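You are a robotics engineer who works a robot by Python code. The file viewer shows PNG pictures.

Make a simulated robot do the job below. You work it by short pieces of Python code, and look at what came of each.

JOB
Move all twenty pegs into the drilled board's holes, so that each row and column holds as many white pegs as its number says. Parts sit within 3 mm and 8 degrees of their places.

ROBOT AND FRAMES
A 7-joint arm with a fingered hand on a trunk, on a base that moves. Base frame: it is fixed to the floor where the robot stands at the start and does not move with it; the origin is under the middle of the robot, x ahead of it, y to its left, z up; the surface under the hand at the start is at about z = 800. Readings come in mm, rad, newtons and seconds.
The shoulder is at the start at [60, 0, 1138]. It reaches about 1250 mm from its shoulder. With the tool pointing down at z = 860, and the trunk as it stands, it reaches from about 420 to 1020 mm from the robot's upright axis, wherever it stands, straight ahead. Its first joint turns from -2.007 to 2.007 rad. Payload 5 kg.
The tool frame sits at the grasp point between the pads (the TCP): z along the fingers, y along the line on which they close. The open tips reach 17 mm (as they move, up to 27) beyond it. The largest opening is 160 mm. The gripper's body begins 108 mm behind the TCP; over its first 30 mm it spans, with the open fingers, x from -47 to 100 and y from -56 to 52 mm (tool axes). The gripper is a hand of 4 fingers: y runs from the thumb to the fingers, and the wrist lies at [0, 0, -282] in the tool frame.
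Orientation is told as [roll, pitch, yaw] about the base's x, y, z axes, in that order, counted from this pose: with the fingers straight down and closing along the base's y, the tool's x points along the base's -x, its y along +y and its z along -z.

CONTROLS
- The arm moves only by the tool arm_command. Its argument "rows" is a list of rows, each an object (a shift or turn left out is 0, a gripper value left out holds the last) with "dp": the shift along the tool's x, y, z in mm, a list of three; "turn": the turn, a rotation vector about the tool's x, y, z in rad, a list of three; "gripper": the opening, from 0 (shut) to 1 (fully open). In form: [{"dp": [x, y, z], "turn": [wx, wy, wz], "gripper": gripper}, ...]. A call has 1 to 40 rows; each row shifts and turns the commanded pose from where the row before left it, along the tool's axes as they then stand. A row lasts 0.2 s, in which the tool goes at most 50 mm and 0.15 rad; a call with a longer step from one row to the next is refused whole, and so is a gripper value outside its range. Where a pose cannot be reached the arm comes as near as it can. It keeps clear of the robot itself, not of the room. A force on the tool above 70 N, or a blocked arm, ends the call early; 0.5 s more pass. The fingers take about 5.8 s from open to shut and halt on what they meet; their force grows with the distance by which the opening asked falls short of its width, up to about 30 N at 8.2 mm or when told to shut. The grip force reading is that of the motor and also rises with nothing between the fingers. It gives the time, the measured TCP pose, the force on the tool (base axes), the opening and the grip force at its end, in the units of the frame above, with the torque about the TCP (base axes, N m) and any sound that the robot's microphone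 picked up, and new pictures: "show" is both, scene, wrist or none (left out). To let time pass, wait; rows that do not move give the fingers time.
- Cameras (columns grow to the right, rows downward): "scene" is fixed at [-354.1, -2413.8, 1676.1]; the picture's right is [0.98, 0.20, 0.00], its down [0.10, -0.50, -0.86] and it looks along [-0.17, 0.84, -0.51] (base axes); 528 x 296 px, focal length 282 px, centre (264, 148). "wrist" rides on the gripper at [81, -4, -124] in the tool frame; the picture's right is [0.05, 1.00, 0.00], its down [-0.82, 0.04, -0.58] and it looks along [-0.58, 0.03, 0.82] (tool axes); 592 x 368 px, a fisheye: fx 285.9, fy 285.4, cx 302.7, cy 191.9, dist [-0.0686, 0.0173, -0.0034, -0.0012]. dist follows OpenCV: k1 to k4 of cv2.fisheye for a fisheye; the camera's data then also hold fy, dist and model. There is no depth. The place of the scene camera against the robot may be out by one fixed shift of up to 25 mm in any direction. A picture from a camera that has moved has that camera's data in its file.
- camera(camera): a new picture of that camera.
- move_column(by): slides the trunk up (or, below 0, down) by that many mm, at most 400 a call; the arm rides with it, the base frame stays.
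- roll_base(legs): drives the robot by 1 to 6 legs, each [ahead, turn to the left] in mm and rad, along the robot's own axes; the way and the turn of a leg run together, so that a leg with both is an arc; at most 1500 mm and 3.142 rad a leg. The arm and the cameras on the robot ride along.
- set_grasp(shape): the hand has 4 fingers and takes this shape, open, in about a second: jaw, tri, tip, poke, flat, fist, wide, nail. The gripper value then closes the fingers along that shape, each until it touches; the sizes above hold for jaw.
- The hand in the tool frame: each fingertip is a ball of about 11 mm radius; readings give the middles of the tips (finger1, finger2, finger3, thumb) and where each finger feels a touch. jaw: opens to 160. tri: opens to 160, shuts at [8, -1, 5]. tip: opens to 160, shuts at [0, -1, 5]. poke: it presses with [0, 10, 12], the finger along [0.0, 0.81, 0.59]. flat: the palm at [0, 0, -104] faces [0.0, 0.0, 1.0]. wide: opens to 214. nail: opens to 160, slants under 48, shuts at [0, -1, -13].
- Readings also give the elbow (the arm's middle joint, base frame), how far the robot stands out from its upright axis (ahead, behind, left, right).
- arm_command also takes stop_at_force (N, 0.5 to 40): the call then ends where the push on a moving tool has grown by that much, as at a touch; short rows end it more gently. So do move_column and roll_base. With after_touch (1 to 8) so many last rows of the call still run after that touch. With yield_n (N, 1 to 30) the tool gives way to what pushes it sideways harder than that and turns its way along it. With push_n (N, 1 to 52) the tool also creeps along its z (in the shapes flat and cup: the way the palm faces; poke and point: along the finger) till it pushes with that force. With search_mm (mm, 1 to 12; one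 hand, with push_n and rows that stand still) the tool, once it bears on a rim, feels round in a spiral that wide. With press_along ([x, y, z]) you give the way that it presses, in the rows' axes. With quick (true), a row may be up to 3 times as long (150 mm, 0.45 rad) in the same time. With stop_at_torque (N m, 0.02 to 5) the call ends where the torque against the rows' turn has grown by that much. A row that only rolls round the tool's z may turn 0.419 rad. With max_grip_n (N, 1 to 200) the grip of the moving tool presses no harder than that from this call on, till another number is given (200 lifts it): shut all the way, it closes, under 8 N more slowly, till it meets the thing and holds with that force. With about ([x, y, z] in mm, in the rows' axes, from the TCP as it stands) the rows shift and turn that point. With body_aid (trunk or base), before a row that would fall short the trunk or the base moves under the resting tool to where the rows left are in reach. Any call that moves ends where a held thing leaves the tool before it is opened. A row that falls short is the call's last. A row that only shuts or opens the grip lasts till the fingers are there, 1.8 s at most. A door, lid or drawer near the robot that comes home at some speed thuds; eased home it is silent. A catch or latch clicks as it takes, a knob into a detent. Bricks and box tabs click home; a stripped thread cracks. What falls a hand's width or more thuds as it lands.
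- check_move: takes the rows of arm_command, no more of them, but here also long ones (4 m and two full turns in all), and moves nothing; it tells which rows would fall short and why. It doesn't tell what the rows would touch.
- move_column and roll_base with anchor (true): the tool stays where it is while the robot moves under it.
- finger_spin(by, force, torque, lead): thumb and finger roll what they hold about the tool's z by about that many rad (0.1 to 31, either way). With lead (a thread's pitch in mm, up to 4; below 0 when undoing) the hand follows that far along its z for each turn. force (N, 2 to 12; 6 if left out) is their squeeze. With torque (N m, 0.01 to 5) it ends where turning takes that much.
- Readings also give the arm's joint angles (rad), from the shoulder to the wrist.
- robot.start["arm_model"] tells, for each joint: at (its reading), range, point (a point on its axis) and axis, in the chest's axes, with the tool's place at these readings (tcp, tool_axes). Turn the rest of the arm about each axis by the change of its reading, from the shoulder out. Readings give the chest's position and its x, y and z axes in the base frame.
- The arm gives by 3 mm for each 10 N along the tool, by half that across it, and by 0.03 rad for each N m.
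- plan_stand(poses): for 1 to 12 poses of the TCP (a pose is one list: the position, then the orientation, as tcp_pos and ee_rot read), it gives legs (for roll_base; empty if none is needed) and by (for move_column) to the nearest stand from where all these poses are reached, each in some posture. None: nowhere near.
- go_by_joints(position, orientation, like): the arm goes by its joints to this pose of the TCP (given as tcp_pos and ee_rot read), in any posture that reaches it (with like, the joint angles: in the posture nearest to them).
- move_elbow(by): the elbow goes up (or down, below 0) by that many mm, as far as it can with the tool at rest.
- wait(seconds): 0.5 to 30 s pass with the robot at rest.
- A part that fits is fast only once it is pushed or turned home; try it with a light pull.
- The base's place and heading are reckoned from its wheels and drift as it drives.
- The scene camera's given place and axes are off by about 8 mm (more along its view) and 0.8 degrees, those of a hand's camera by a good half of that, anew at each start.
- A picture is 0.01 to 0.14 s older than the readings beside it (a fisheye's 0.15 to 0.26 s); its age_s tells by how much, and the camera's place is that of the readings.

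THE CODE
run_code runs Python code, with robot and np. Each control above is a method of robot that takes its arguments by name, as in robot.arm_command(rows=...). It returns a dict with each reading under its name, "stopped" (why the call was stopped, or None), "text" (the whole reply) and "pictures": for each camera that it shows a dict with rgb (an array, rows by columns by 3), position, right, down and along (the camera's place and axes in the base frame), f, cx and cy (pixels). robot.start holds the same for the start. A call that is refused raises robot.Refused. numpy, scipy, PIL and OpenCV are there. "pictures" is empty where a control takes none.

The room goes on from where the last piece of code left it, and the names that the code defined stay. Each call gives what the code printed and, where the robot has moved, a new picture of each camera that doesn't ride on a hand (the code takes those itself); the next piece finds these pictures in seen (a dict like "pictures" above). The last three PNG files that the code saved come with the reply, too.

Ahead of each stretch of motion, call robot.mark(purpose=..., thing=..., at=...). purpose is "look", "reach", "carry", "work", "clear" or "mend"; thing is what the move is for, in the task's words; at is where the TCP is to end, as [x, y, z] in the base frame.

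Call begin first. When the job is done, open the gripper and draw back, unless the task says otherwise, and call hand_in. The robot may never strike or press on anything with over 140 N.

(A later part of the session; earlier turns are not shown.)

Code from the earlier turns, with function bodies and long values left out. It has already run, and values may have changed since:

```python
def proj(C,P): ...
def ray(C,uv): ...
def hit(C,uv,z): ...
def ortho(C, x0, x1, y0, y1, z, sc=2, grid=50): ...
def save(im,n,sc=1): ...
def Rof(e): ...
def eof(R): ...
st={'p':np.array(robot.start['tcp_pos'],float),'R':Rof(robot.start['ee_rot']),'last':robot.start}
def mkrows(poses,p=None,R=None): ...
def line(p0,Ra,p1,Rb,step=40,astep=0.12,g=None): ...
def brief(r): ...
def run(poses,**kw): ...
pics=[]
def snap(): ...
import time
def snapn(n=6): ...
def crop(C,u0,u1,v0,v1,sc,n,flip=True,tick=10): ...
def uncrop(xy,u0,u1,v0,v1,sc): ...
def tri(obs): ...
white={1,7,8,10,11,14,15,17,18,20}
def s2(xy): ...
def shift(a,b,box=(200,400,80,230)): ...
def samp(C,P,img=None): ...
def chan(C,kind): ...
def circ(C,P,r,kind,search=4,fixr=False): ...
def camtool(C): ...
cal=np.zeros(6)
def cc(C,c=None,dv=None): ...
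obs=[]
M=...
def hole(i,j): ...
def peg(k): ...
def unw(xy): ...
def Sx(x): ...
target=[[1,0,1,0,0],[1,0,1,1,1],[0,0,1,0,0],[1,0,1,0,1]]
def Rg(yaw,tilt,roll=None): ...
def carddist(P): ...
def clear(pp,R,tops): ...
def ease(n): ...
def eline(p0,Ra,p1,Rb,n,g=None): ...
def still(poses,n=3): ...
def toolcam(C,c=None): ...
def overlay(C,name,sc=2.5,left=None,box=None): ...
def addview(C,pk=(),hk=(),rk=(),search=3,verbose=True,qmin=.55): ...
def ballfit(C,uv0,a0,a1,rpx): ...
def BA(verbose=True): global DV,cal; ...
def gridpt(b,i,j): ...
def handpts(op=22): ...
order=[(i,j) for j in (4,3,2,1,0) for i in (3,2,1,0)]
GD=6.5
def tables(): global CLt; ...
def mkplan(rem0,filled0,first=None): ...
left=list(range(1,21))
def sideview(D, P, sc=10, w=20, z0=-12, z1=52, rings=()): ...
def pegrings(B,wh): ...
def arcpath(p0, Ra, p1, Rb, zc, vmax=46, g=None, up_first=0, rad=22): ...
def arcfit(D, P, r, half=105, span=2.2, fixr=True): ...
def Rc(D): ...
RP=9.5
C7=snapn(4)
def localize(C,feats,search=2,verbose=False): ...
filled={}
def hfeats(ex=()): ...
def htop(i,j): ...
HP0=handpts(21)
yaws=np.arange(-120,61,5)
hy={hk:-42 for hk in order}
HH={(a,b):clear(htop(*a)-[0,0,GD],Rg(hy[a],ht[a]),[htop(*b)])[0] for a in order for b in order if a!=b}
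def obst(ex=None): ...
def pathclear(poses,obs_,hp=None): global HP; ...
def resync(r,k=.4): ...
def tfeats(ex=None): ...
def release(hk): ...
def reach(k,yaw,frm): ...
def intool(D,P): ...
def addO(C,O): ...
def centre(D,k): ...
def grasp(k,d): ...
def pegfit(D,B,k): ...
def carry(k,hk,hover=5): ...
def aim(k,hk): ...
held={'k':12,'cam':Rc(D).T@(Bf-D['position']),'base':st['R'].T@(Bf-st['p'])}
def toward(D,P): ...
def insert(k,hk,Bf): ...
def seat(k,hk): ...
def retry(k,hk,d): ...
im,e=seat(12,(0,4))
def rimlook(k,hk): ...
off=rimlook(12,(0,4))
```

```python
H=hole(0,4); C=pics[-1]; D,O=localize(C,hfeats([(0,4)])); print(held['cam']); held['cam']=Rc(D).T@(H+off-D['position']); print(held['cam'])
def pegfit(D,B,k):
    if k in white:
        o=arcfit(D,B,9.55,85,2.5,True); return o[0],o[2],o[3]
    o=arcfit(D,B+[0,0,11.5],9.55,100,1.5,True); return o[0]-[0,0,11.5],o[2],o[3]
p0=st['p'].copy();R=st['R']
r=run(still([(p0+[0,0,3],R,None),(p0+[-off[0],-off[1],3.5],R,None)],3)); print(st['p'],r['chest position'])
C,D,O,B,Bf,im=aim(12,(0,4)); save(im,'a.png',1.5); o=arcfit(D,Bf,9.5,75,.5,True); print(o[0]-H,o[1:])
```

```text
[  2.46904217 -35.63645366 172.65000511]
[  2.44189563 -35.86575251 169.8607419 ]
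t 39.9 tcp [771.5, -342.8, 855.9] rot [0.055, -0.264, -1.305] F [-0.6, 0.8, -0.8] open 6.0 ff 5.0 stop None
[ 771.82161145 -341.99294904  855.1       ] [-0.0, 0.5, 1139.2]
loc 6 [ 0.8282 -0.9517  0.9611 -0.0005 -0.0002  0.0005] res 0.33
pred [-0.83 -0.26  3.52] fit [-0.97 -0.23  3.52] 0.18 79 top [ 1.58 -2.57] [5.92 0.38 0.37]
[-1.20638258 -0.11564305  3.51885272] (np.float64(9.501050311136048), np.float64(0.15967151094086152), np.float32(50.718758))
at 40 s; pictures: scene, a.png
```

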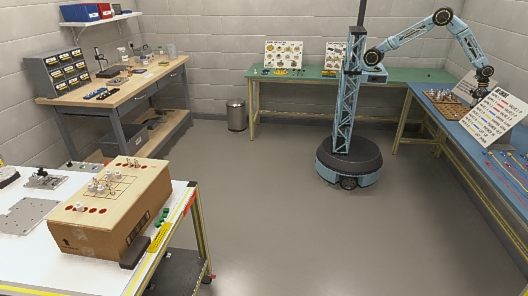

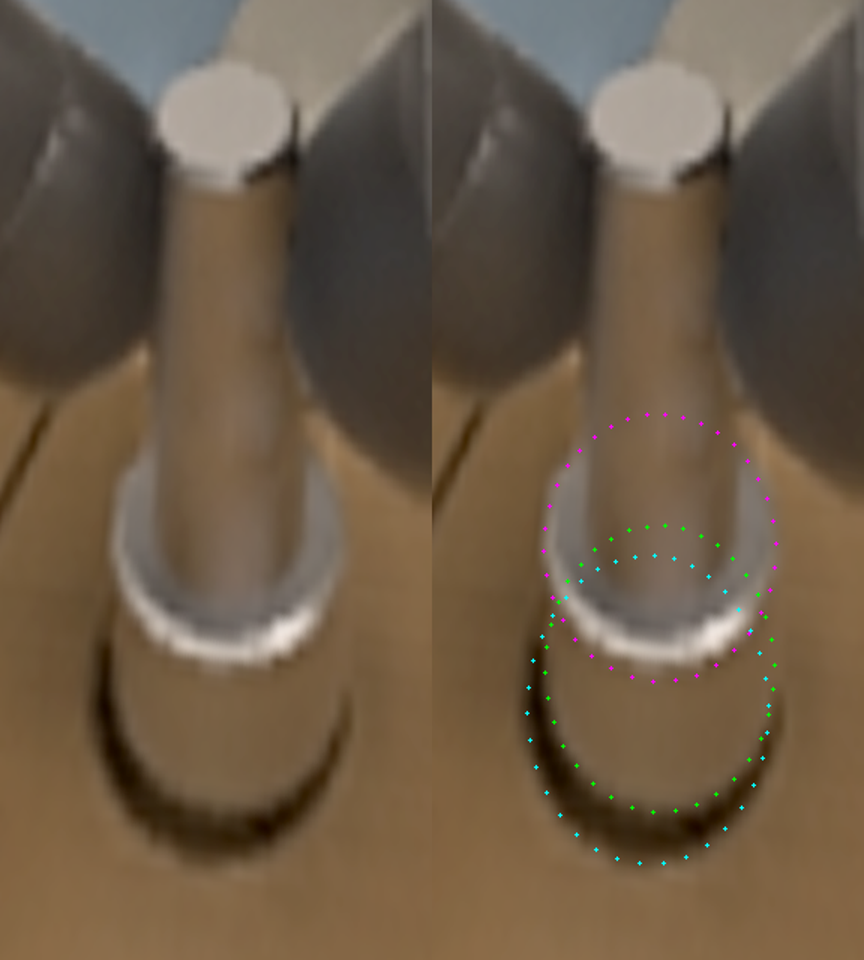

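```python
def insert(k,hk,Bf,gain=1):
    H=hole(*hk); d=H-Bf; h=-d[2]; p0=st['p'].copy(); R=st['R']; z0=st['last']['tcp_pos'][2]; d=d*gain
    assert np.linalg.norm(d[:2])<5 and 1.5<h<10
    zs=[h*.4,h-.5,h+1.5,h+3.5,h+5.5,h+7.5,h+9,h+10.5,h+12]
    poses=[(p0+[d[0],d[1],-z],R,None) for z in zs]
    r=run(poses,stop_at_force=2.5)
    zm=r['tcp_pos'][2]
    if r['stopped']: st['p']=np.r_[st['p'][:2],zm-.3]
    print('sunk',round(z0-zm-h,1),st['p'].round(1),r['fingertips'],r.get('touch'))
    return r,z0-zm-h
r,sunk=insert(12,(0,4),Bf,.6)
off=rimlook(12,(0,4))
```

```text
t 42.0 tcp [773.2, -344.2, 843.5] rot [0.055, -0.264, -1.305] F [-0.3, -0.5, 0.9] open 6.0 ff 4.4 stop stopped in row 8: the force on the tool changed by as much as was asked; the commanded pose now lies on the row's line, as far along as the tool got
sunk 8.9 [ 772.4 -341.9  843.2] [[30.3, 99.3, 1.7], [0.1, 15.1, 6.8], [-29.4, 99.7, 2.5], [0.9, -15.8, 3.7]] [None, [-0.3, 7.1, 5.3], None, [1.4, -6.5, 4.7]]
loc 6 [-0.1594  0.449   0.1862  0.0004 -0.0002 -0.0007] res 0.49
pred [ 0.62488063 -0.37437441 -7.6125789 ]
[-1.39265104  3.02148101  0.        ] [-0.38661251  0.92224225  0.        ]
at 42 s; pictures: scene, a.png
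```

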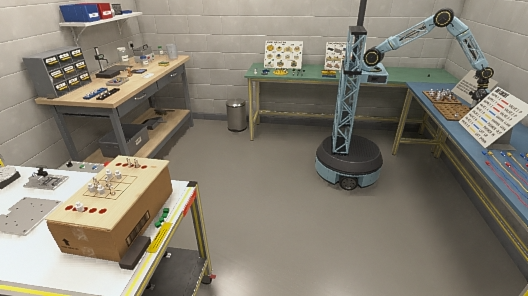

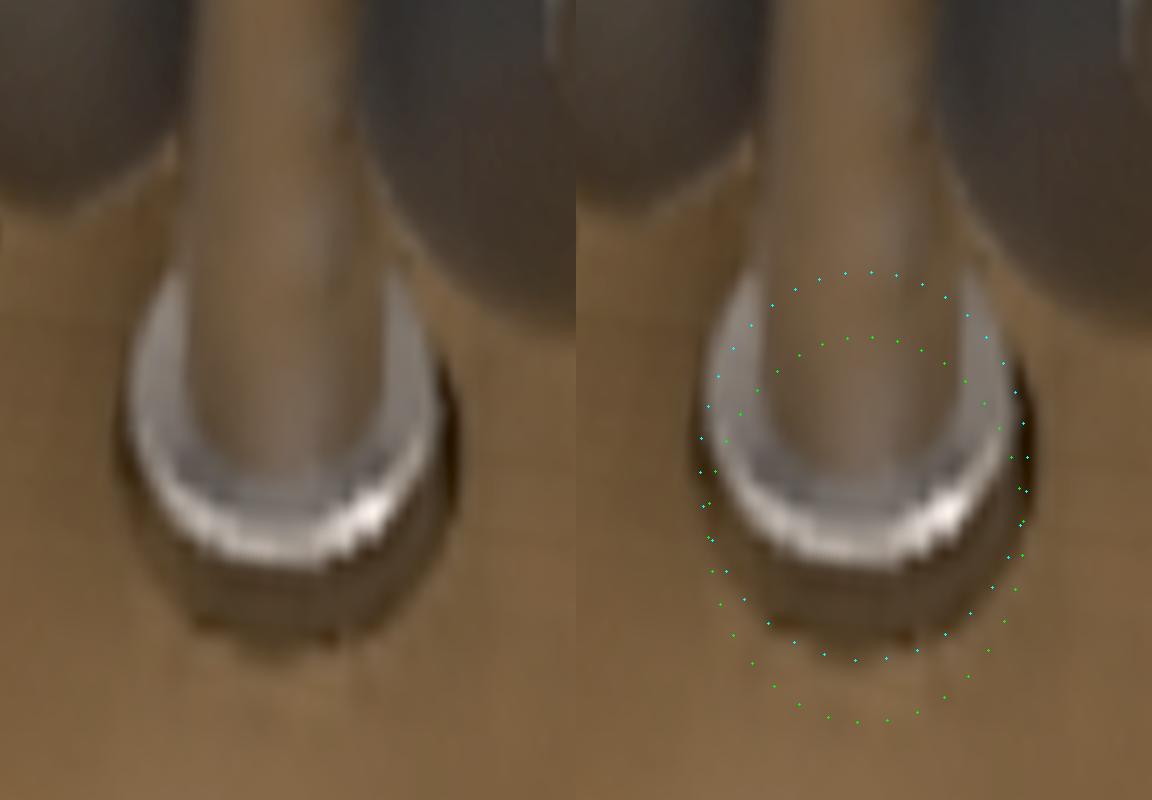

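```python
DEPTH=6.3; GF=7; ZB=.6
filled[(0,4)]=12
def grasp(k,d):
    p=st['p']+d;R=st['R']
    poses=([(p,R,None)] if np.linalg.norm(d)>.7 else []); p=poses[0][0] if poses else st['p']
    r=run(poses+[(p,R,0.0),(p,R,None),(p,R,None)],max_grip_n=GF); print(r['fingertips'],r.get('touch'))
    t=r.get('touch'); assert 4<r['opening']<14 and r['finger_force']>2.5 and t and t[1] and t[3] and not t[0] and not t[2]
    return r
def aim(k,hk):
    C=snapn(3); D,O=localize(C,hfeats([hk])+(tfeats() if hk[1]<2 else []),verbose=True)
    B=D['position']+Rc(D)@held['cam']; Bf,e,m=pegfit(D,B,k); H=hole(*hk)
    o=arcfit(D,Bf,9.5,75,.5,True)
    print('pred',(B-H).round(2),'fit',(Bf-H).round(2),round(e,2),round(m),'foot',(o[0]-H).round(2),np.round(o[2:],2))
    if o[2]<.2 and o[3]>25: Bf=(Bf+o[0])/2
    rings=[(Bf,RP,(0,255,0)),(H,10.2,(0,255,255))]+([] if k in white else [(Bf+[0,0,11.5],9.55,(255,0,255))])
    im=np.hstack([sideview(D,H,z0=-22,z1=58,sc=8,w=18),sideview(D,H,z0=-22,z1=58,sc=8,w=18,rings=rings)])
    return C,D,O,B,Bf,im
def fetch(k,yaw,frm,hk):
    global held
    r=release(frm); assert r['opening']>16.5 and not r.get('touch')
    poses=reach(k,yaw,frm); r=run(still(poses,2)); assert r['stopped'] is None; resync(r)
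    C=snapn(3); D,O=localize(C,tfeats(k),verbose=True); addO(C,O); overlay(C,'t.png',2,left=left)
    B=np.r_[M['pegs'][k],M['tray'][4]]; Bf,e,m=pegfit(D,B,k); print('foot vs model',(Bf-B).round(2),round(e,2),round(m))
    if k not in white and e<.3: M['pegs'][k]=Bf[:2].copy()
    grasp(k,centre(D,k))
    C=snapn(3); D,O=localize(C,tfeats(k),verbose=True)
    B=np.r_[M['pegs'][k],M['tray'][4]]; Bf,e,m=pegfit(D,B,k); print('foot after grasp',(Bf-B).round(2),round(e,2),round(m))
    v=Bf-D['position']; v*=1+ZB/v[2]
    held={'k':k,'cam':Rc(D).T@v,'base':intool(D,D['position']+v)}; print(held)
    im0=sideview(D,B,z0=-22,z1=58,sc=8,w=18,rings=[(Bf,RP,(0,255,0))]+([] if k in white else [(Bf+[0,0,11.5],9.55,(255,0,255))]))
    r=carry(k,hk,5); print(st['p'].round(1))
    C,D,O,B,Bf,im=aim(k,hk); addO(C,O); held['im']=np.hstack([im0,im]); save(held['im'],'a.png'); overlay(C,'w.png',2,left=[])
    return Bf
Bf=fetch(6,-60,(0,4),(3,3))
```

```text
t 43.8 tcp [773.3, -344.3, 843.1] rot [0.055, -0.264, -1.305] F [0.5, -0.1, -0.3] open 20.9 ff 0.1 stop None
[[30.1, 124.7, -14.1], [0.3, 22.4, 6.5], [-29.8, 121.0, -10.0], [0.2, -22.8, 4.3]] None
path clear [ 8.9 18.1] 19
t 48.1 tcp [697.8, 162.3, 853.3] rot [0.057, -0.269, -1.051] F [0.6, -0.5, 0.4] open 20.9 ff 0.2 stop None
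loc 9 [-0.3571  0.143  -1.1199  0.0002  0.0008  0.0002] res 0.39
foot vs model [-0.93  0.55  0.  ] 0.2 92
centring [-1.52  0.29  0.  ]
t 50.0 tcp [698.6, 162.4, 853.2] rot [0.057, -0.269, -1.051] F [-0.6, 0.3, -0.5] open 7.4 ff 6.6 stop None
[[30.0, 106.3, -0.9], [0.4, 14.7, 6.0], [-29.8, 108.3, -1.6], [0.3, -16.9, 4.6]] [None, [-0.2, 7.6, 5.3], None, [1.0, -5.1, 4.8]]
loc 9 [ 1.0642 -1.2009 -0.1948  0.     -0.0002  0.0006] res 0.32
foot after grasp [0.49 0.18 0.  ] 0.08 78
{'k': 6, 'cam': array([  2.18954419, -37.53338231, 171.68660626]), 'base': array([10.41930499, -2.01059007, 39.0615066 ])}
path clear [ 9.8 28.4] 19
peg clear [13.9 83.5]
t 54.5 tcp [630.1, -304.5, 859.1] rot [0.059, -0.262, -0.702] F [-0.6, -0.9, -1.1] open 7.4 ff 7.1 stop None
[ 629.2 -302.6  859.1]
loc 10 [-0.0529 -1.1541 -0.7491 -0.001   0.0005  0.0006] res 0.29
pred [ 0.43 -1.3   4.52] fit [ 0.52 -1.53  4.52] 0.12 83 foot [ 0.69 -2.09  4.52] [ 0.11 50.15]
at 55 s; pictures: scene, t.png, a.png, w.png
```

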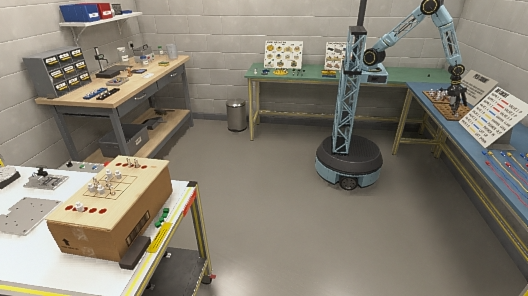

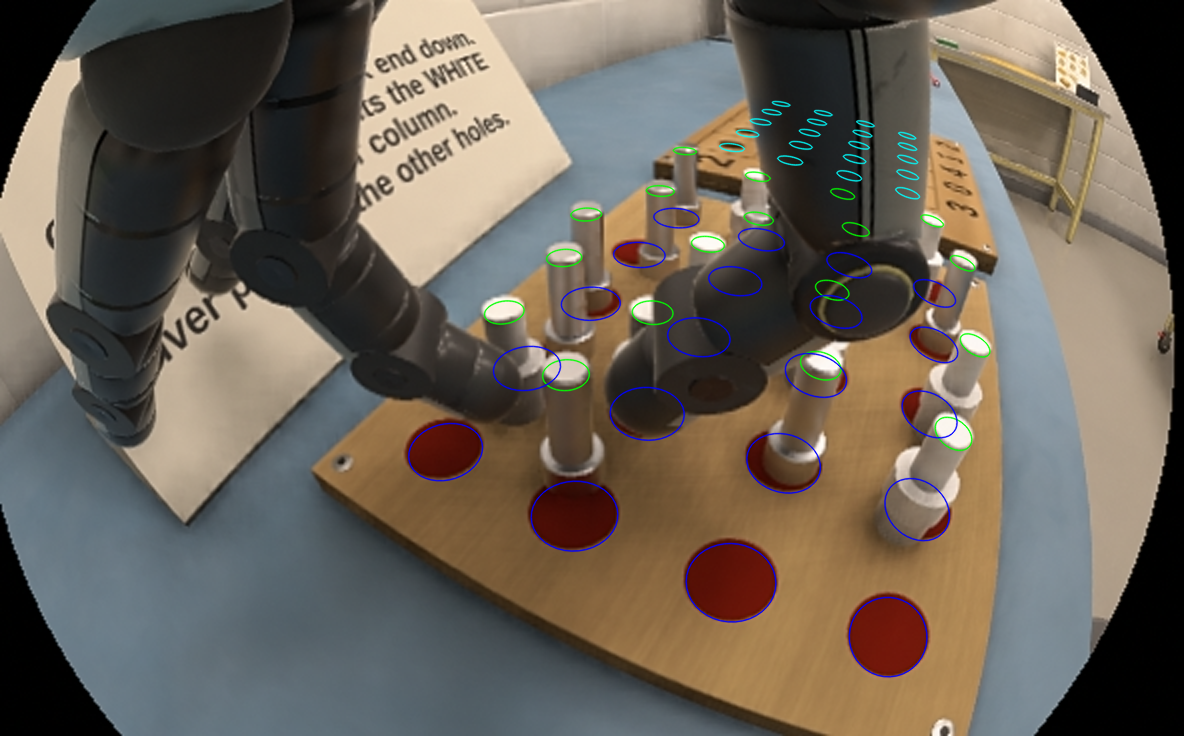

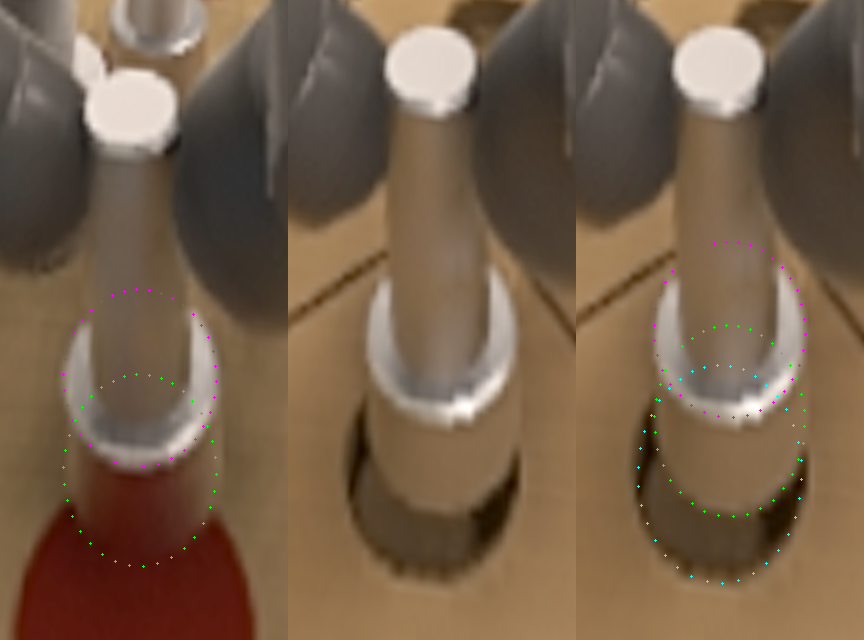

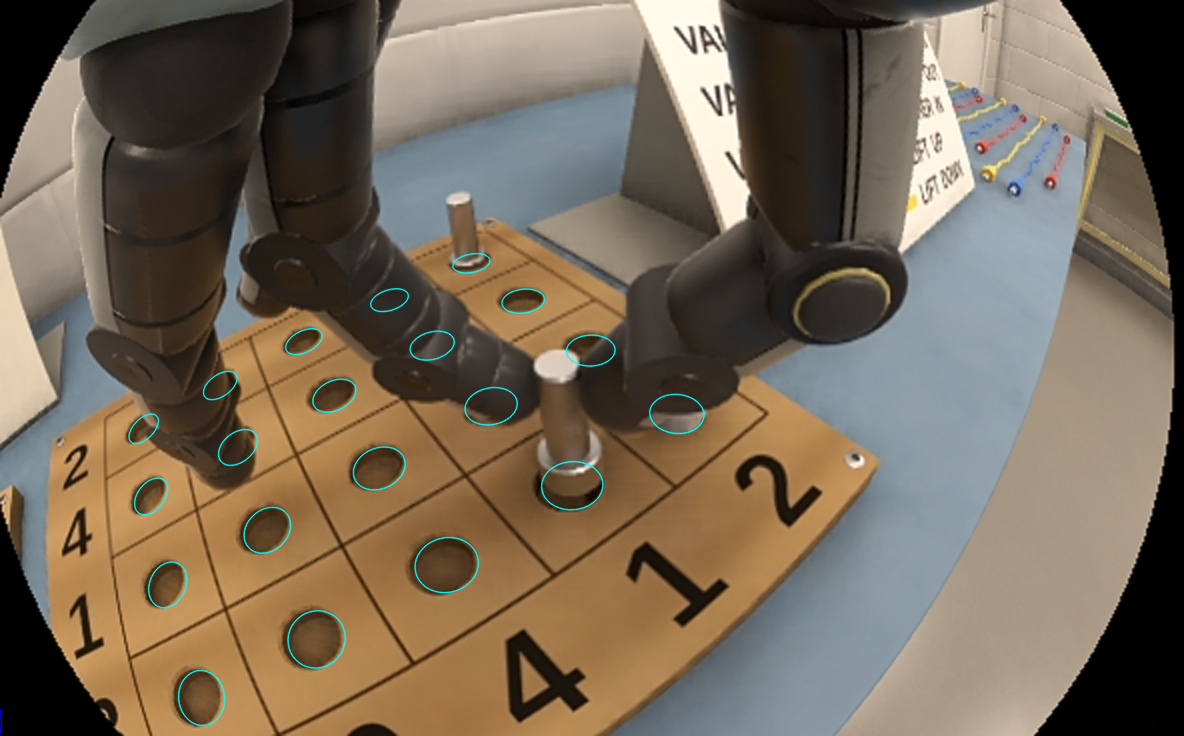

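```python
DRIFT=np.array([.25,.55,0]); log=[]
def place(k,hk,Bf):
    H=hole(*hk); D=localize(pics[-1],hfeats([hk])+(tfeats() if hk[1]<2 else []))[0]; B0=D['position']+Rc(D)@held['cam']
    r,sunk=insert(k,hk,Bf+DRIFT)
    C=snapn(3); D,O=localize(C,hfeats([hk])+(tfeats() if hk[1]<2 else [])); B=D['position']+Rc(D)@held['cam']
    dr=(B-B0)-(H-Bf-DRIFT); log.append((k,hk,dr[:2].round(2),round(sunk,1))); print('drift',dr[:2].round(2),'foot z',round((B-H)[2],1))
    im=sideview(D,H,z0=-22,z1=58,sc=8,w=18,rings=[(H,10.2,(0,255,255)),(htop(*hk)+[0,0,0 if k in white else 1.3],6.2,(0,255,0))]); held['im2']=im; save(im,'b.png',1.5)
    ok=(B-H)[2]<-4.8 and sunk>4.5
    if ok: filled[hk]=k
    print('SEATED' if ok else 'ON RIM'); return ok
place(6,(3,3),Bf)
```

```text
t 56.8 tcp [628.1, -301.3, 845.6] rot [0.059, -0.264, -0.702] F [-0.8, -0.6, 0.4] open 7.5 ff 6.4 stop stopped in row 9: the force on the tool changed by as much as was asked; the commanded pose now lies on the row's line, as far along as the tool got
sunk 9.0 [ 628.3 -301.4  845.3] [[30.0, 94.2, 4.4], [0.4, 14.7, 6.0], [-30.4, 102.1, 2.1], [0.3, -16.9, 4.6]] [None, [-0.5, 5.9, 5.5], None, [0.8, -5.9, 4.8]]
drift [-0.34  0.58] foot z -7.4
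SEATED
at 57 s; pictures: scene, b.png
```

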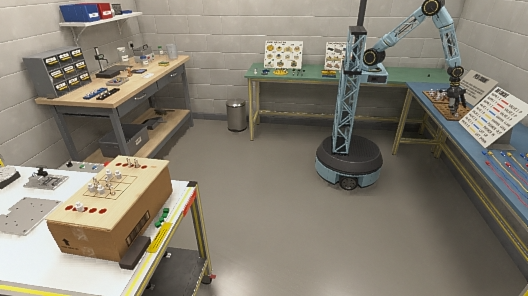

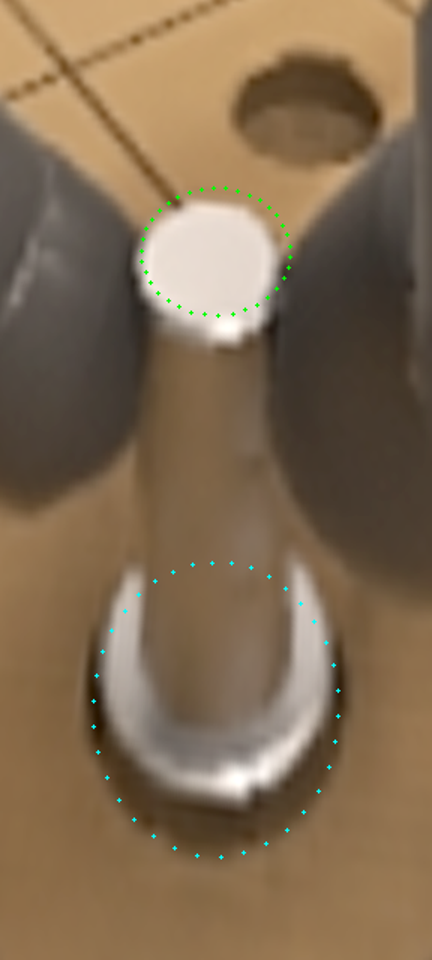

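```python
t0=time.time()
obs=[o for o in obs if not(o[1][0]=='p' and o[1][1] not in white and o[0]>2)]
BA(False); print(cal.round(3),M['board'].round(3),M['tray'].round(3),M['ztop'],time.time()-t0)
DEPTH=7
ext=[]
for x in (-30,30):
    for a,b in [((95,4.5),(122,-12.5)),((95,4.5),(66,-55))]:
        for t in np.linspace(0,1,6): ext.append([x,a[0]*(1-t)+b[0]*t,a[1]*(1-t)+b[1]*t,11.5])
HP=np.vstack([HP0,ext])
def insert(k,hk,Bf,gain=1):
    H=hole(*hk); d=H-Bf; h=-d[2]; p0=st['p'].copy(); R=st['R']; z0=st['last']['tcp_pos'][2]; d=d*gain
    assert np.linalg.norm(d[:2])<5 and 1.5<h<10
    zs=[h*.35,h-1,h+1.5,h+4,h+6.5,h+8.5,h+10,h+11.5,h+13]
    poses=[(p0+[d[0],d[1],-z],R,None) for z in zs]
    r=run(poses,stop_at_force=2.5)
    zm=r['tcp_pos'][2]
    if r['stopped']: st['p']=np.r_[st['p'][:2],zm-.3]
    print('sunk',round(z0-zm-h,1),st['p'].round(1),r['fingertips'],r.get('touch'))
    return r,z0-zm-h
DRIFT=np.array([.1,.55,0])
Bf=fetch(17,-55,(3,3),(1,4))
```

```text
[-2.585 -3.447  1.099  0.001  0.001  0.004] [ 764.146 -155.68     0.041   46.959  814.011] [740.679 175.956   0.041  48.171 812.886  50.059] 854.8061961697068 2.5094239711761475
t 58.5 tcp [628.1, -301.3, 845.4] rot [0.059, -0.264, -0.702] F [0.2, 0.5, 0.6] open 22.0 ff 0.0 stop None
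[[30.0, 123.3, -14.2], [-0.4, 20.8, 7.6], [-31.0, 120.1, -11.1], [-0.9, -24.2, 4.4]] None
path clear [14.6 71.2] 17
t 62.6 tcp [596.3, 132.2, 853.1] rot [0.057, -0.264, -0.959] F [0.2, -0.4, 0.3] open 22.0 ff 0.1 stop None
loc 8 [ 0.0717 -0.2735  2.3674 -0.0005 -0.0004  0.0005] res 0.34
foot vs model [ 0.31 -0.26  0.  ] 0.09 35
centring [-0.23  0.07  0.  ]
t 64.5 tcp [596.1, 132.1, 853.4] rot [0.057, -0.264, -0.959] F [0.2, -1.0, 0.2] open 10.3 ff 6.9 stop None
[[30.2, 104.0, 0.9], [0.1, 12.7, 5.9], [-29.7, 101.6, 0.6], [0.0, -17.2, 4.0]] [None, [-0.6, 4.5, 4.8], None, [0.3, -9.0, 3.8]]
loc 8 [ 0.2417 -0.1206  1.2113 -0.0009 -0.0007  0.0015] res 0.34
foot after grasp [-0.58 -1.53  0.  ] 0.11 46
{'k': 17, 'cam': array([  0.46339709, -36.98722745, 172.97041293]), 'base': array([ 9.2255962 , -3.8044471 , 39.61624343])}
path clear [12.6 18.2] 19
peg clear [16.7 59.6]
t 69.0 tcp [725.4, -343.7, 861.5] rot [0.06, -0.268, -1.011] F [-0.5, 0.1, -0.5] open 10.3 ff 6.6 stop None
[ 725.5 -343.3  859.8]
loc 6 [-1.4182 -0.4485  0.1887 -0.0003  0.0003  0.    ] res 0.25
pred [ 1.28 -1.19  7.66] fit [ 1.27 -1.09  7.66] 0.07 117 foot [ 1.23 -1.05  7.66] [  0.07 119.14]
at 69 s; pictures: scene, t.png, a.png, w.png
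```

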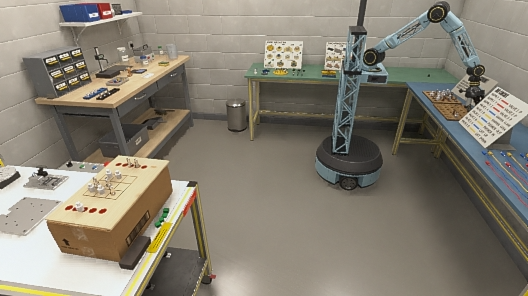

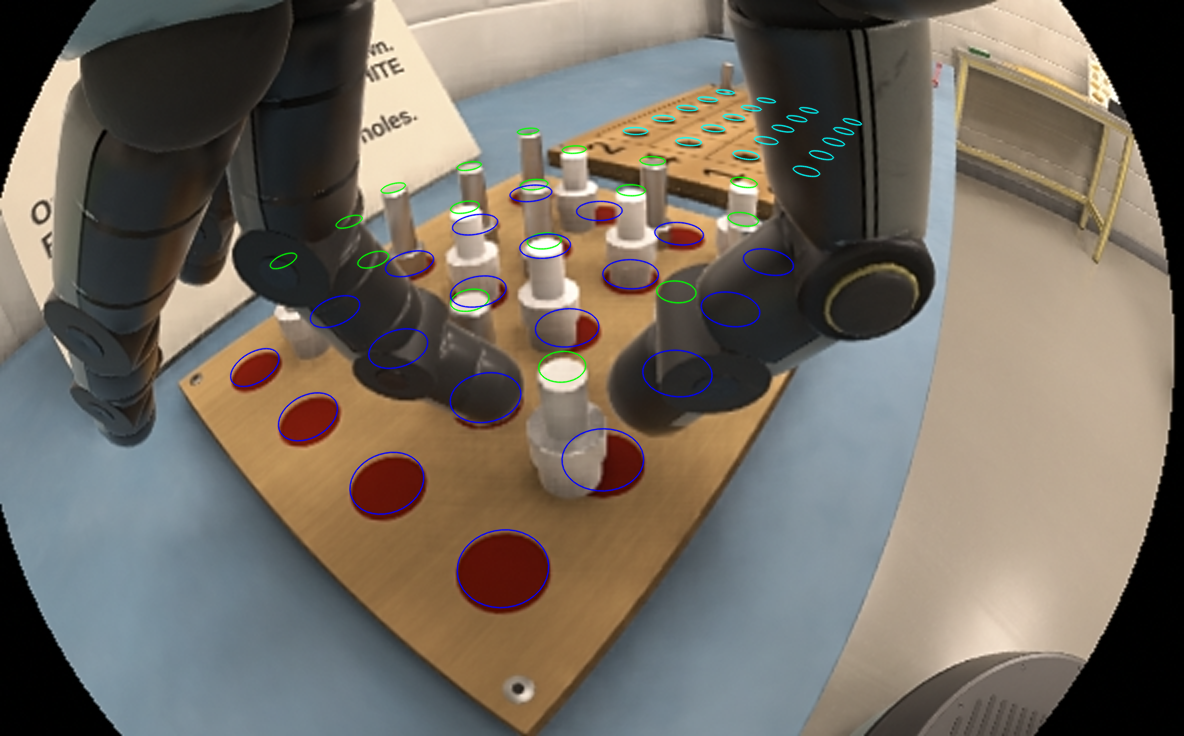

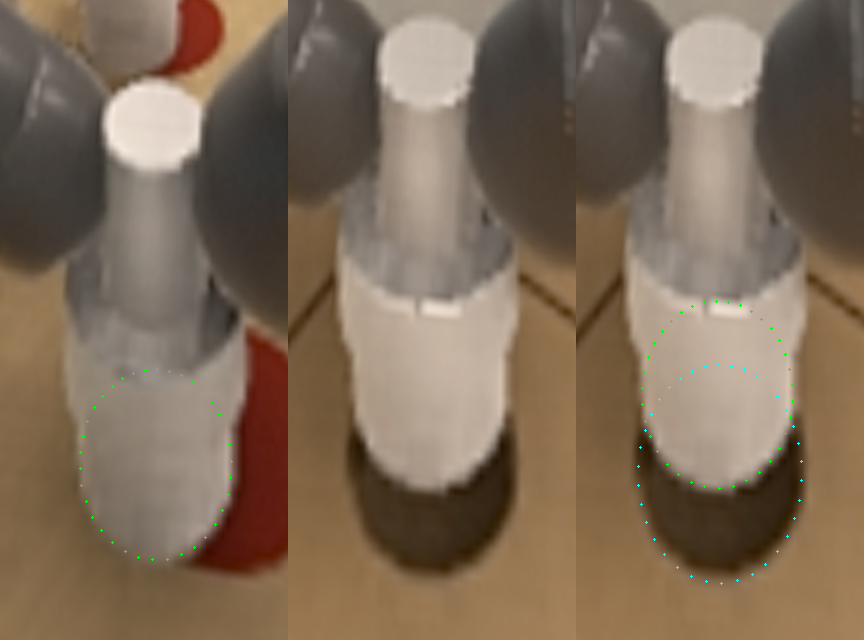

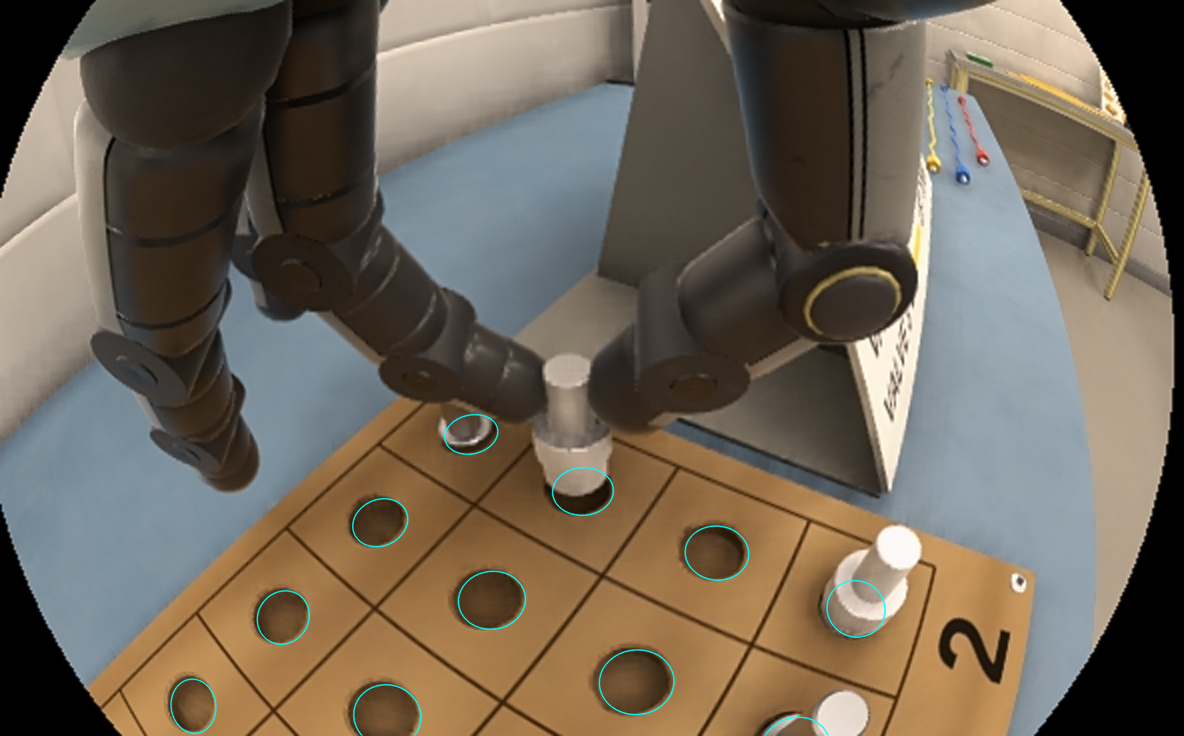

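```python
def rimoff(hk):
    D=localize(pics[-1],hfeats([hk])+(tfeats() if hk[1]<2 else []))[0]; H=hole(*hk)
    oh=arcfit(D,H,10.,70,.75,True); print('rim',(oh[0]-H).round(2),np.round(oh[2:],2))
    return (oh[0]-H)*(.5 if oh[2]<.25 and oh[3]>20 and np.linalg.norm(oh[0]-H)<1.2 else 0)
place(17,(1,4),Bf-rimoff((1,4)))
```

```text
rim [ 0.07 -0.22  0.  ] [ 0.12 65.5 ]
t 71.2 tcp [725.6, -342.6, 846.9] rot [0.06, -0.268, -1.011] F [-0.1, -0.2, 1.8] open 10.2 ff 7.0 stop stopped in row 8: the force on the tool changed by as much as was asked; the commanded pose now lies on the row's line, as far along as the tool got
sunk 6.9 [ 724.2 -342.9  846.6] [[30.1, 94.9, 4.7], [0.1, 12.7, 5.9], [-29.8, 94.7, 4.9], [0.0, -17.2, 4.0]] [None, [-0.3, 5.4, 5.3], None, [1.6, -8.0, 4.0]]
drift [ 0.07 -0.04] foot z -8.1
SEATED
at 71 s; pictures: scene, b.png
```

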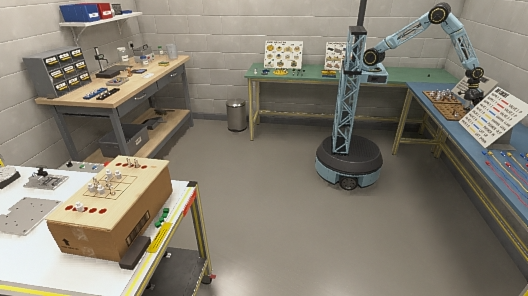

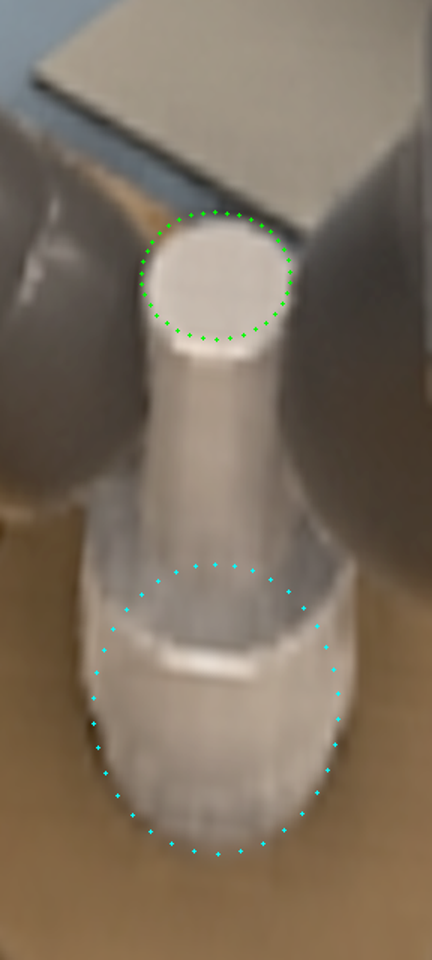

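```python
DEPTH=7.5; DRIFT=np.array([.1,.4,0])
def cycle(k,yaw,frm,hk):
    assert (k in white)==bool(target[hk[0]][hk[1]]) and hk not in filled and k in left
    c=clear(peg(k)-[0,0,GD],Rg(yaw,15),obst(k)); c2=clear(htop(*hk)-[0,0,GD],Rg(hy[hk],15),obst(k)); print('pick clear',np.round(c,1),'place clear',np.round(c2,1)); assert c[0]>4.5 and c2[0]>5
    Bf=fetch(k,yaw,frm,hk); ok=place(k,hk,Bf-rimoff(hk))
    save(np.hstack([held['im'],held['im2']]),'a.png'); import os; os.remove('b.png')
    return ok
cycle(13,-42,(1,4),(2,4))
def mkplan(rem0,filled0,span=1,ycost=.25,width=1500):
    beam={(frozenset(rem0),frozenset(filled0)):(0,[])}
    for n in range(len(rem0)):
        nb={}
        for (rem,fil),(c0,seq) in beam.items():
            col=max(h[1] for h in order if h not in fil)
            hs=[(hk,min([HH[hk,b] for b in fil]+[99])) for hk in order if hk[1]>=col-span and hk not in fil]
            hs=[(hk,ch) for hk,ch in hs if ch>7 and all(HH[o,hk]>7 for o in order if o not in fil and o!=hk and o[1]>=hk[1])]
            first={}
            for hk,ch in hs: first.setdefault(target[hk[0]][hk[1]],(hk,ch))
            for k in rem:
                if int(k in white) not in first: continue
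                hk,ch=first[int(k in white)]
                r2=rem-{k}; cl=CLt[15][k][:,[0]+list(r2)].min(1)
                cost=np.clip(11-cl,0,None)**2*.7+np.abs(yaws-hy[hk])*ycost; a=cost.argmin()
                c=c0+cost[a]+max(0,10-ch)**2*.5+(col-hk[1])*1.
                key=(r2,fil|{hk})
                if key not in nb or c<nb[key][0]: nb[key]=(c,seq+[(k,int(yaws[a]),round(float(cl[a]),1),hk,round(float(ch)))])
        beam=dict(sorted(nb.items(),key=lambda t:t[1][0])[:width])
    return list(beam.values())[0]
tables()
HH={(a,b):clear(htop(*a)-[0,0,GD],Rg(hy[a],15),[htop(*b)])[0] for a in order for b in order if a!=b}
if (2,4) in filled:
    c,plan=mkplan(left,list(filled),width=4000); print(c)
    for s in plan: print(s)
```

```text
pick clear [ 9. 91.] place clear [ 9.2 16.1]
t 72.9 tcp [723.5, -344.0, 846.3] rot [0.06, -0.268, -1.011] F [-0.6, -0.1, 0.2] open 22.1 ff 0.2 stop None
[[29.3, 122.7, -13.7], [-0.5, 20.3, 6.0], [-30.6, 124.5, -13.7], [-0.3, -23.9, 4.7]] None
path clear [ 9.  17.6] 18
t 77.3 tcp [640.3, 125.5, 849.9] rot [0.06, -0.263, -0.734] F [0.7, -0.1, -0.5] open 22.1 ff 0.0 stop None
loc 9 [-0.5172 -1.5689  0.7116 -0.0011  0.0003  0.0004] res 0.45
foot vs model [-0.73  0.89  0.  ] 0.15 98
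centring [-2.63 -0.03  2.08]
t 79.4 tcp [638.4, 126.0, 852.2] rot [0.06, -0.263, -0.734] F [0.4, 0.3, -0.2] open 9.0 ff 6.9 stop None
[[30.3, 102.5, 0.2], [0.1, 15.3, 6.3], [-30.2, 104.7, 0.0], [-0.7, -16.1, 4.0]] [None, [-0.6, 6.7, 5.0], None, [-0.5, -6.0, 4.8]]
loc 12 [ 0.7549  0.6012  0.4469  0.0003 -0.0006  0.0006] res 0.5
foot after grasp [0.17 0.04 0.  ] 0.13 96
{'k': 13, 'cam': array([  1.35939325, -36.0112672 , 171.58205199]), 'base': array([ 9.2716777 , -2.909661  , 37.91916125])}
path clear [ 9.9 17.9] 19
peg clear [16.5 38.5]
t 83.9 tcp [678.7, -346.8, 858.2] rot [0.06, -0.268, -0.805] F [-0.5, -0.2, -0.1] open 9.1 ff 7.4 stop None
[ 678.  -346.1  858.1]
loc 7 [-0.7202  0.3614 -0.6805  0.0003  0.0012  0.0002] res 0.19
pred [ 1.34 -1.17  5.68] fit [ 1.22 -1.11  5.68] 0.11 96 foot [ 1.55 -1.82  5.68] [ 0.09 41.84]
rim [0.16 0.05 0.  ] [ 0.1  43.98]
t 86.0 tcp [677.0, -344.7, 846.3] rot [0.06, -0.268, -0.805] F [-0.1, -1.2, 0.3] open 9.2 ff 7.7 stop stopped in row 8: the force on the tool changed by as much as was asked; the commanded pose now lies on the row's line, as far along as the tool got
sunk 6.2 [ 676.6 -345.   846. ] [[29.8, 93.3, 4.3], [0.1, 14.0, 6.4], [-30.0, 98.3, 2.5], [-0.3, -18.0, 4.4]] [None, [0.1, 6.5, 4.9], None, [-0.1, -5.8, 5.5]]
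drift [-0.11  0.14] foot z -7.1
SEATED
86.51056042404232
(5, -40, 10.9, (2, 3), 12)
(1, 60, 9.8, (1, 3), 12)
(14, -35, 12.5, (3, 2), 15)
(7, -40, 15.9, (2, 2), 12)
(4, 15, 7.1, (0, 3), 12)
(18, -40, 27.1, (1, 2), 12)
(3, -30, 8.4, (3, 1), 15)
(8, -85, 11.3, (0, 2), 12)
(19, -40, 16.5, (2, 1), 12)
(2, -35, 10.9, (1, 1), 12)
(20, -15, 12.4, (3, 0), 15)
(15, -30, 9.8, (1, 0), 12)
(9, -40, 11.8, (0, 1), 12)
(16, -40, 11.4, (2, 0), 12)
(10, -30, 60.4, (0, 0), 11)
at 86 s; pictures: scene, t.png, w.png, a.png
```

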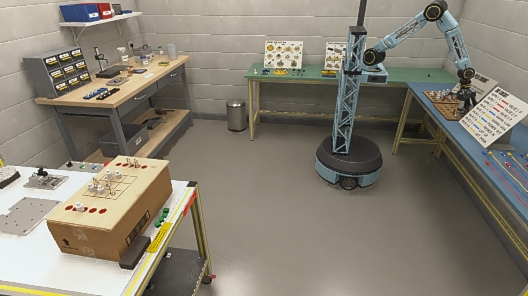

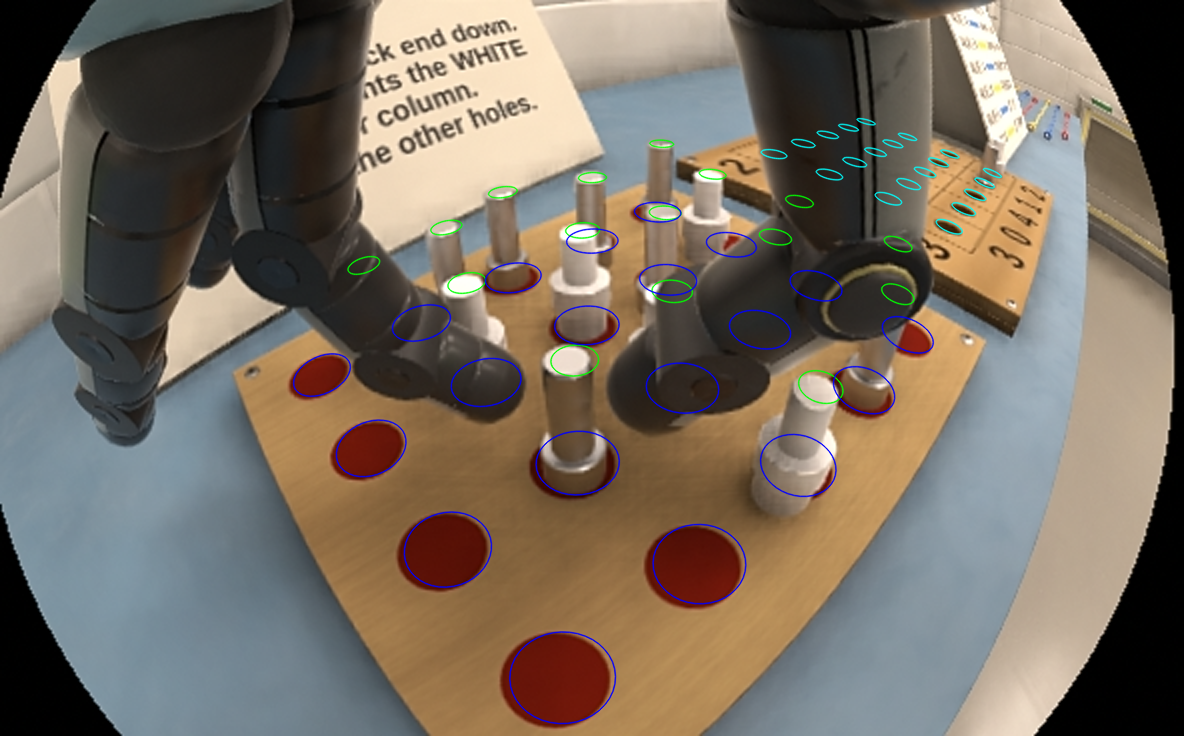

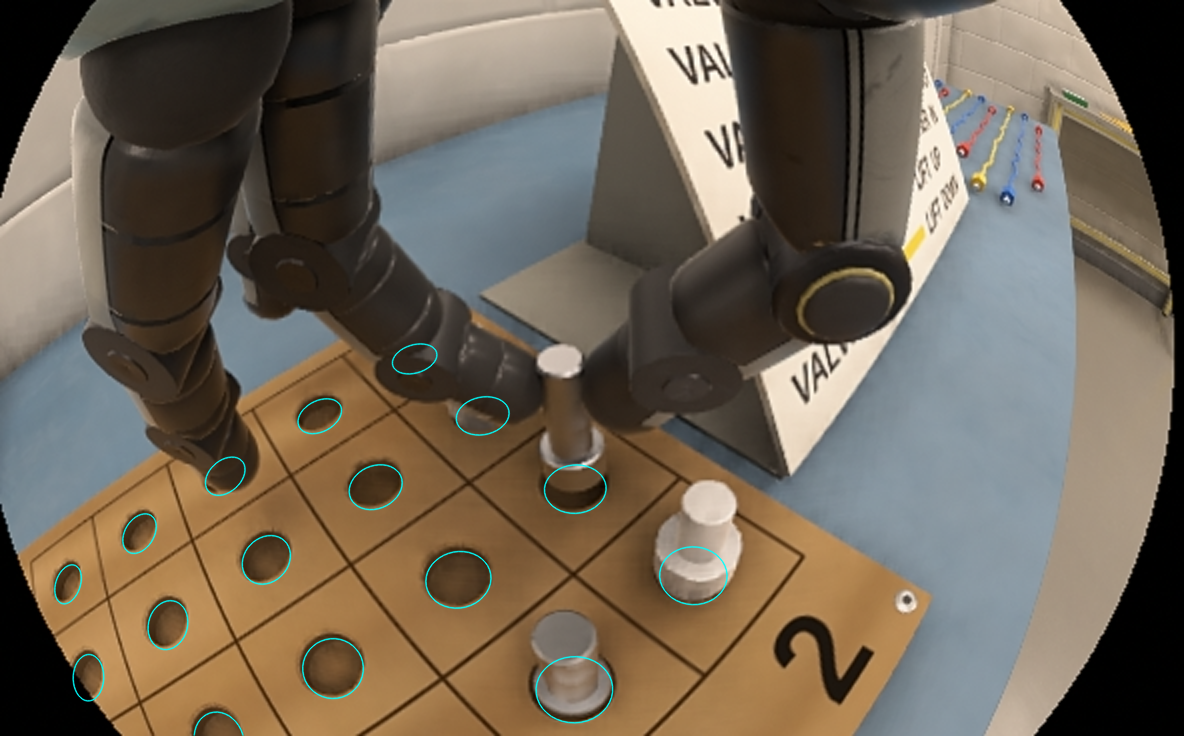

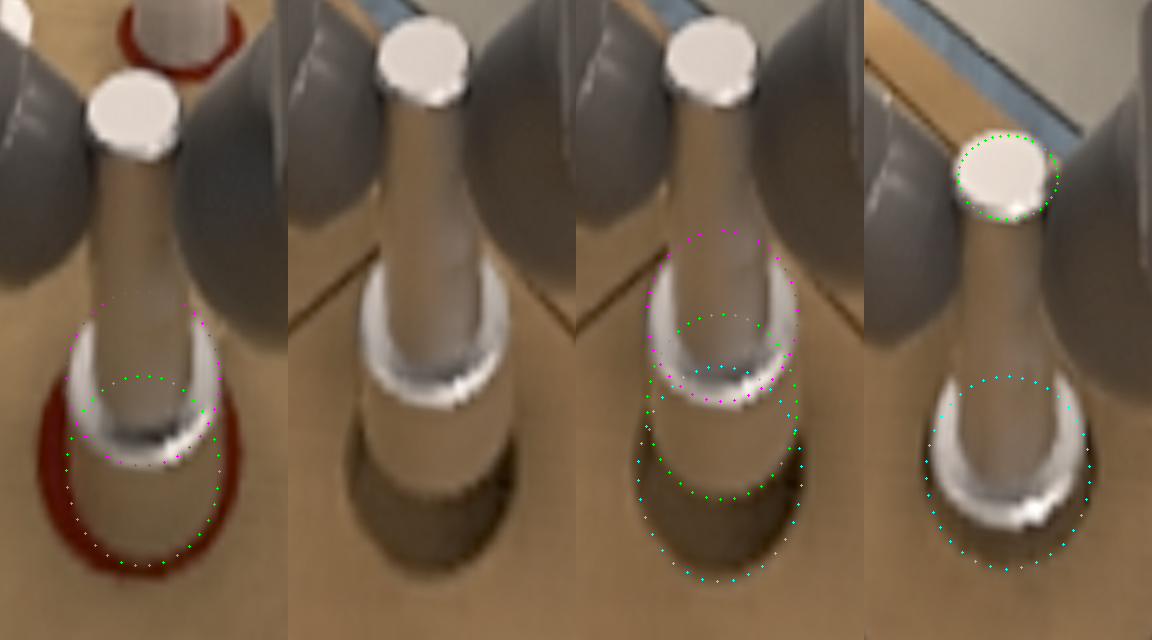

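```python
for k in (2,3,4,5,9,16,19): M['pegs'][k]=M['pegs'][k]+[-.7,.5]
tables()
def opts(k,gone):
    cl=CLt[15][k][:,[0]+[j for j in left if j!=k and j not in gone]].min(1); print(k,gone,[(int(y),round(float(c),1)) for y,c in zip(yaws,cl) if c>5.5])
opts(7,[14]);opts(1,[14,7]);opts(2,[14,7,1]);opts(8,[14,7,1]);opts(19,[14]);opts(19,[]);opts(18,[14]);opts(14,[]);opts(4,[14,7,1,8,2])
c,plan=mkplan(left,list(filled),ycost=.6,width=4000); print(c)
for s in plan: print(s)
```

```text
7 [14] [(-35, 5.8), (-30, 8.4), (-25, 8.6), (-20, 6.2), (40, 6.3)]
1 [14, 7] [(55, 7.5), (60, 10.0)]
2 [14, 7, 1] []
8 [14, 7, 1] []
19 [14] [(-35, 7.4), (-30, 13.3), (-25, 11.3), (-20, 9.1), (-15, 7.1)]
19 [] [(-35, 7.4), (-30, 6.6), (-20, 6.7), (-15, 7.1)]
18 [14] [(-65, 6.1), (-40, 6.6), (-35, 14.5), (-30, 21.2), (-25, 18.5), (-20, 16.0), (-15, 13.7), (-10, 11.3), (-5, 9.3), (0, 7.8), (5, 6.7), (10, 6.3), (15, 6.5), (20, 7.2), (25, 8.6), (30, 10.4), (35, 12.6), (40, 15.1), (45, 17.9), (50, 20.6), (55, 20.5), (60, 21.1)]
14 [] [(-20, 10.2), (-15, 8.0), (-10, 6.1), (25, 6.3), (30, 6.9)]
4 [14, 7, 1, 8, 2] [(10, 5.7), (30, 6.1), (35, 7.5), (40, 9.4), (45, 10.5), (50, 7.6)]
165.4238620294211
(4, -60, 4.0, (2, 3), 12)
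(3, -30, 8.4, (0, 3), 12)
(14, -20, 10.2, (1, 3), 12)
(8, -85, 11.7, (3, 2), 15)
(7, -25, 10.9, (2, 2), 12)
(18, -40, 26.3, (1, 2), 12)
(2, -40, 4.8, (3, 1), 15)
(1, -30, 13.9, (0, 2), 12)
(5, -40, 14.5, (2, 1), 12)
(19, -40, 17.3, (1, 1), 12)
(20, -20, 9.5, (3, 0), 15)
(15, -30, 9.0, (1, 0), 12)
(9, -40, 11.8, (0, 1), 12)
(16, -40, 12.2, (2, 0), 12)
(10, -30, 60.4, (0, 0), 11)
at 86 s; pictures: none, as the robot has not moved
```

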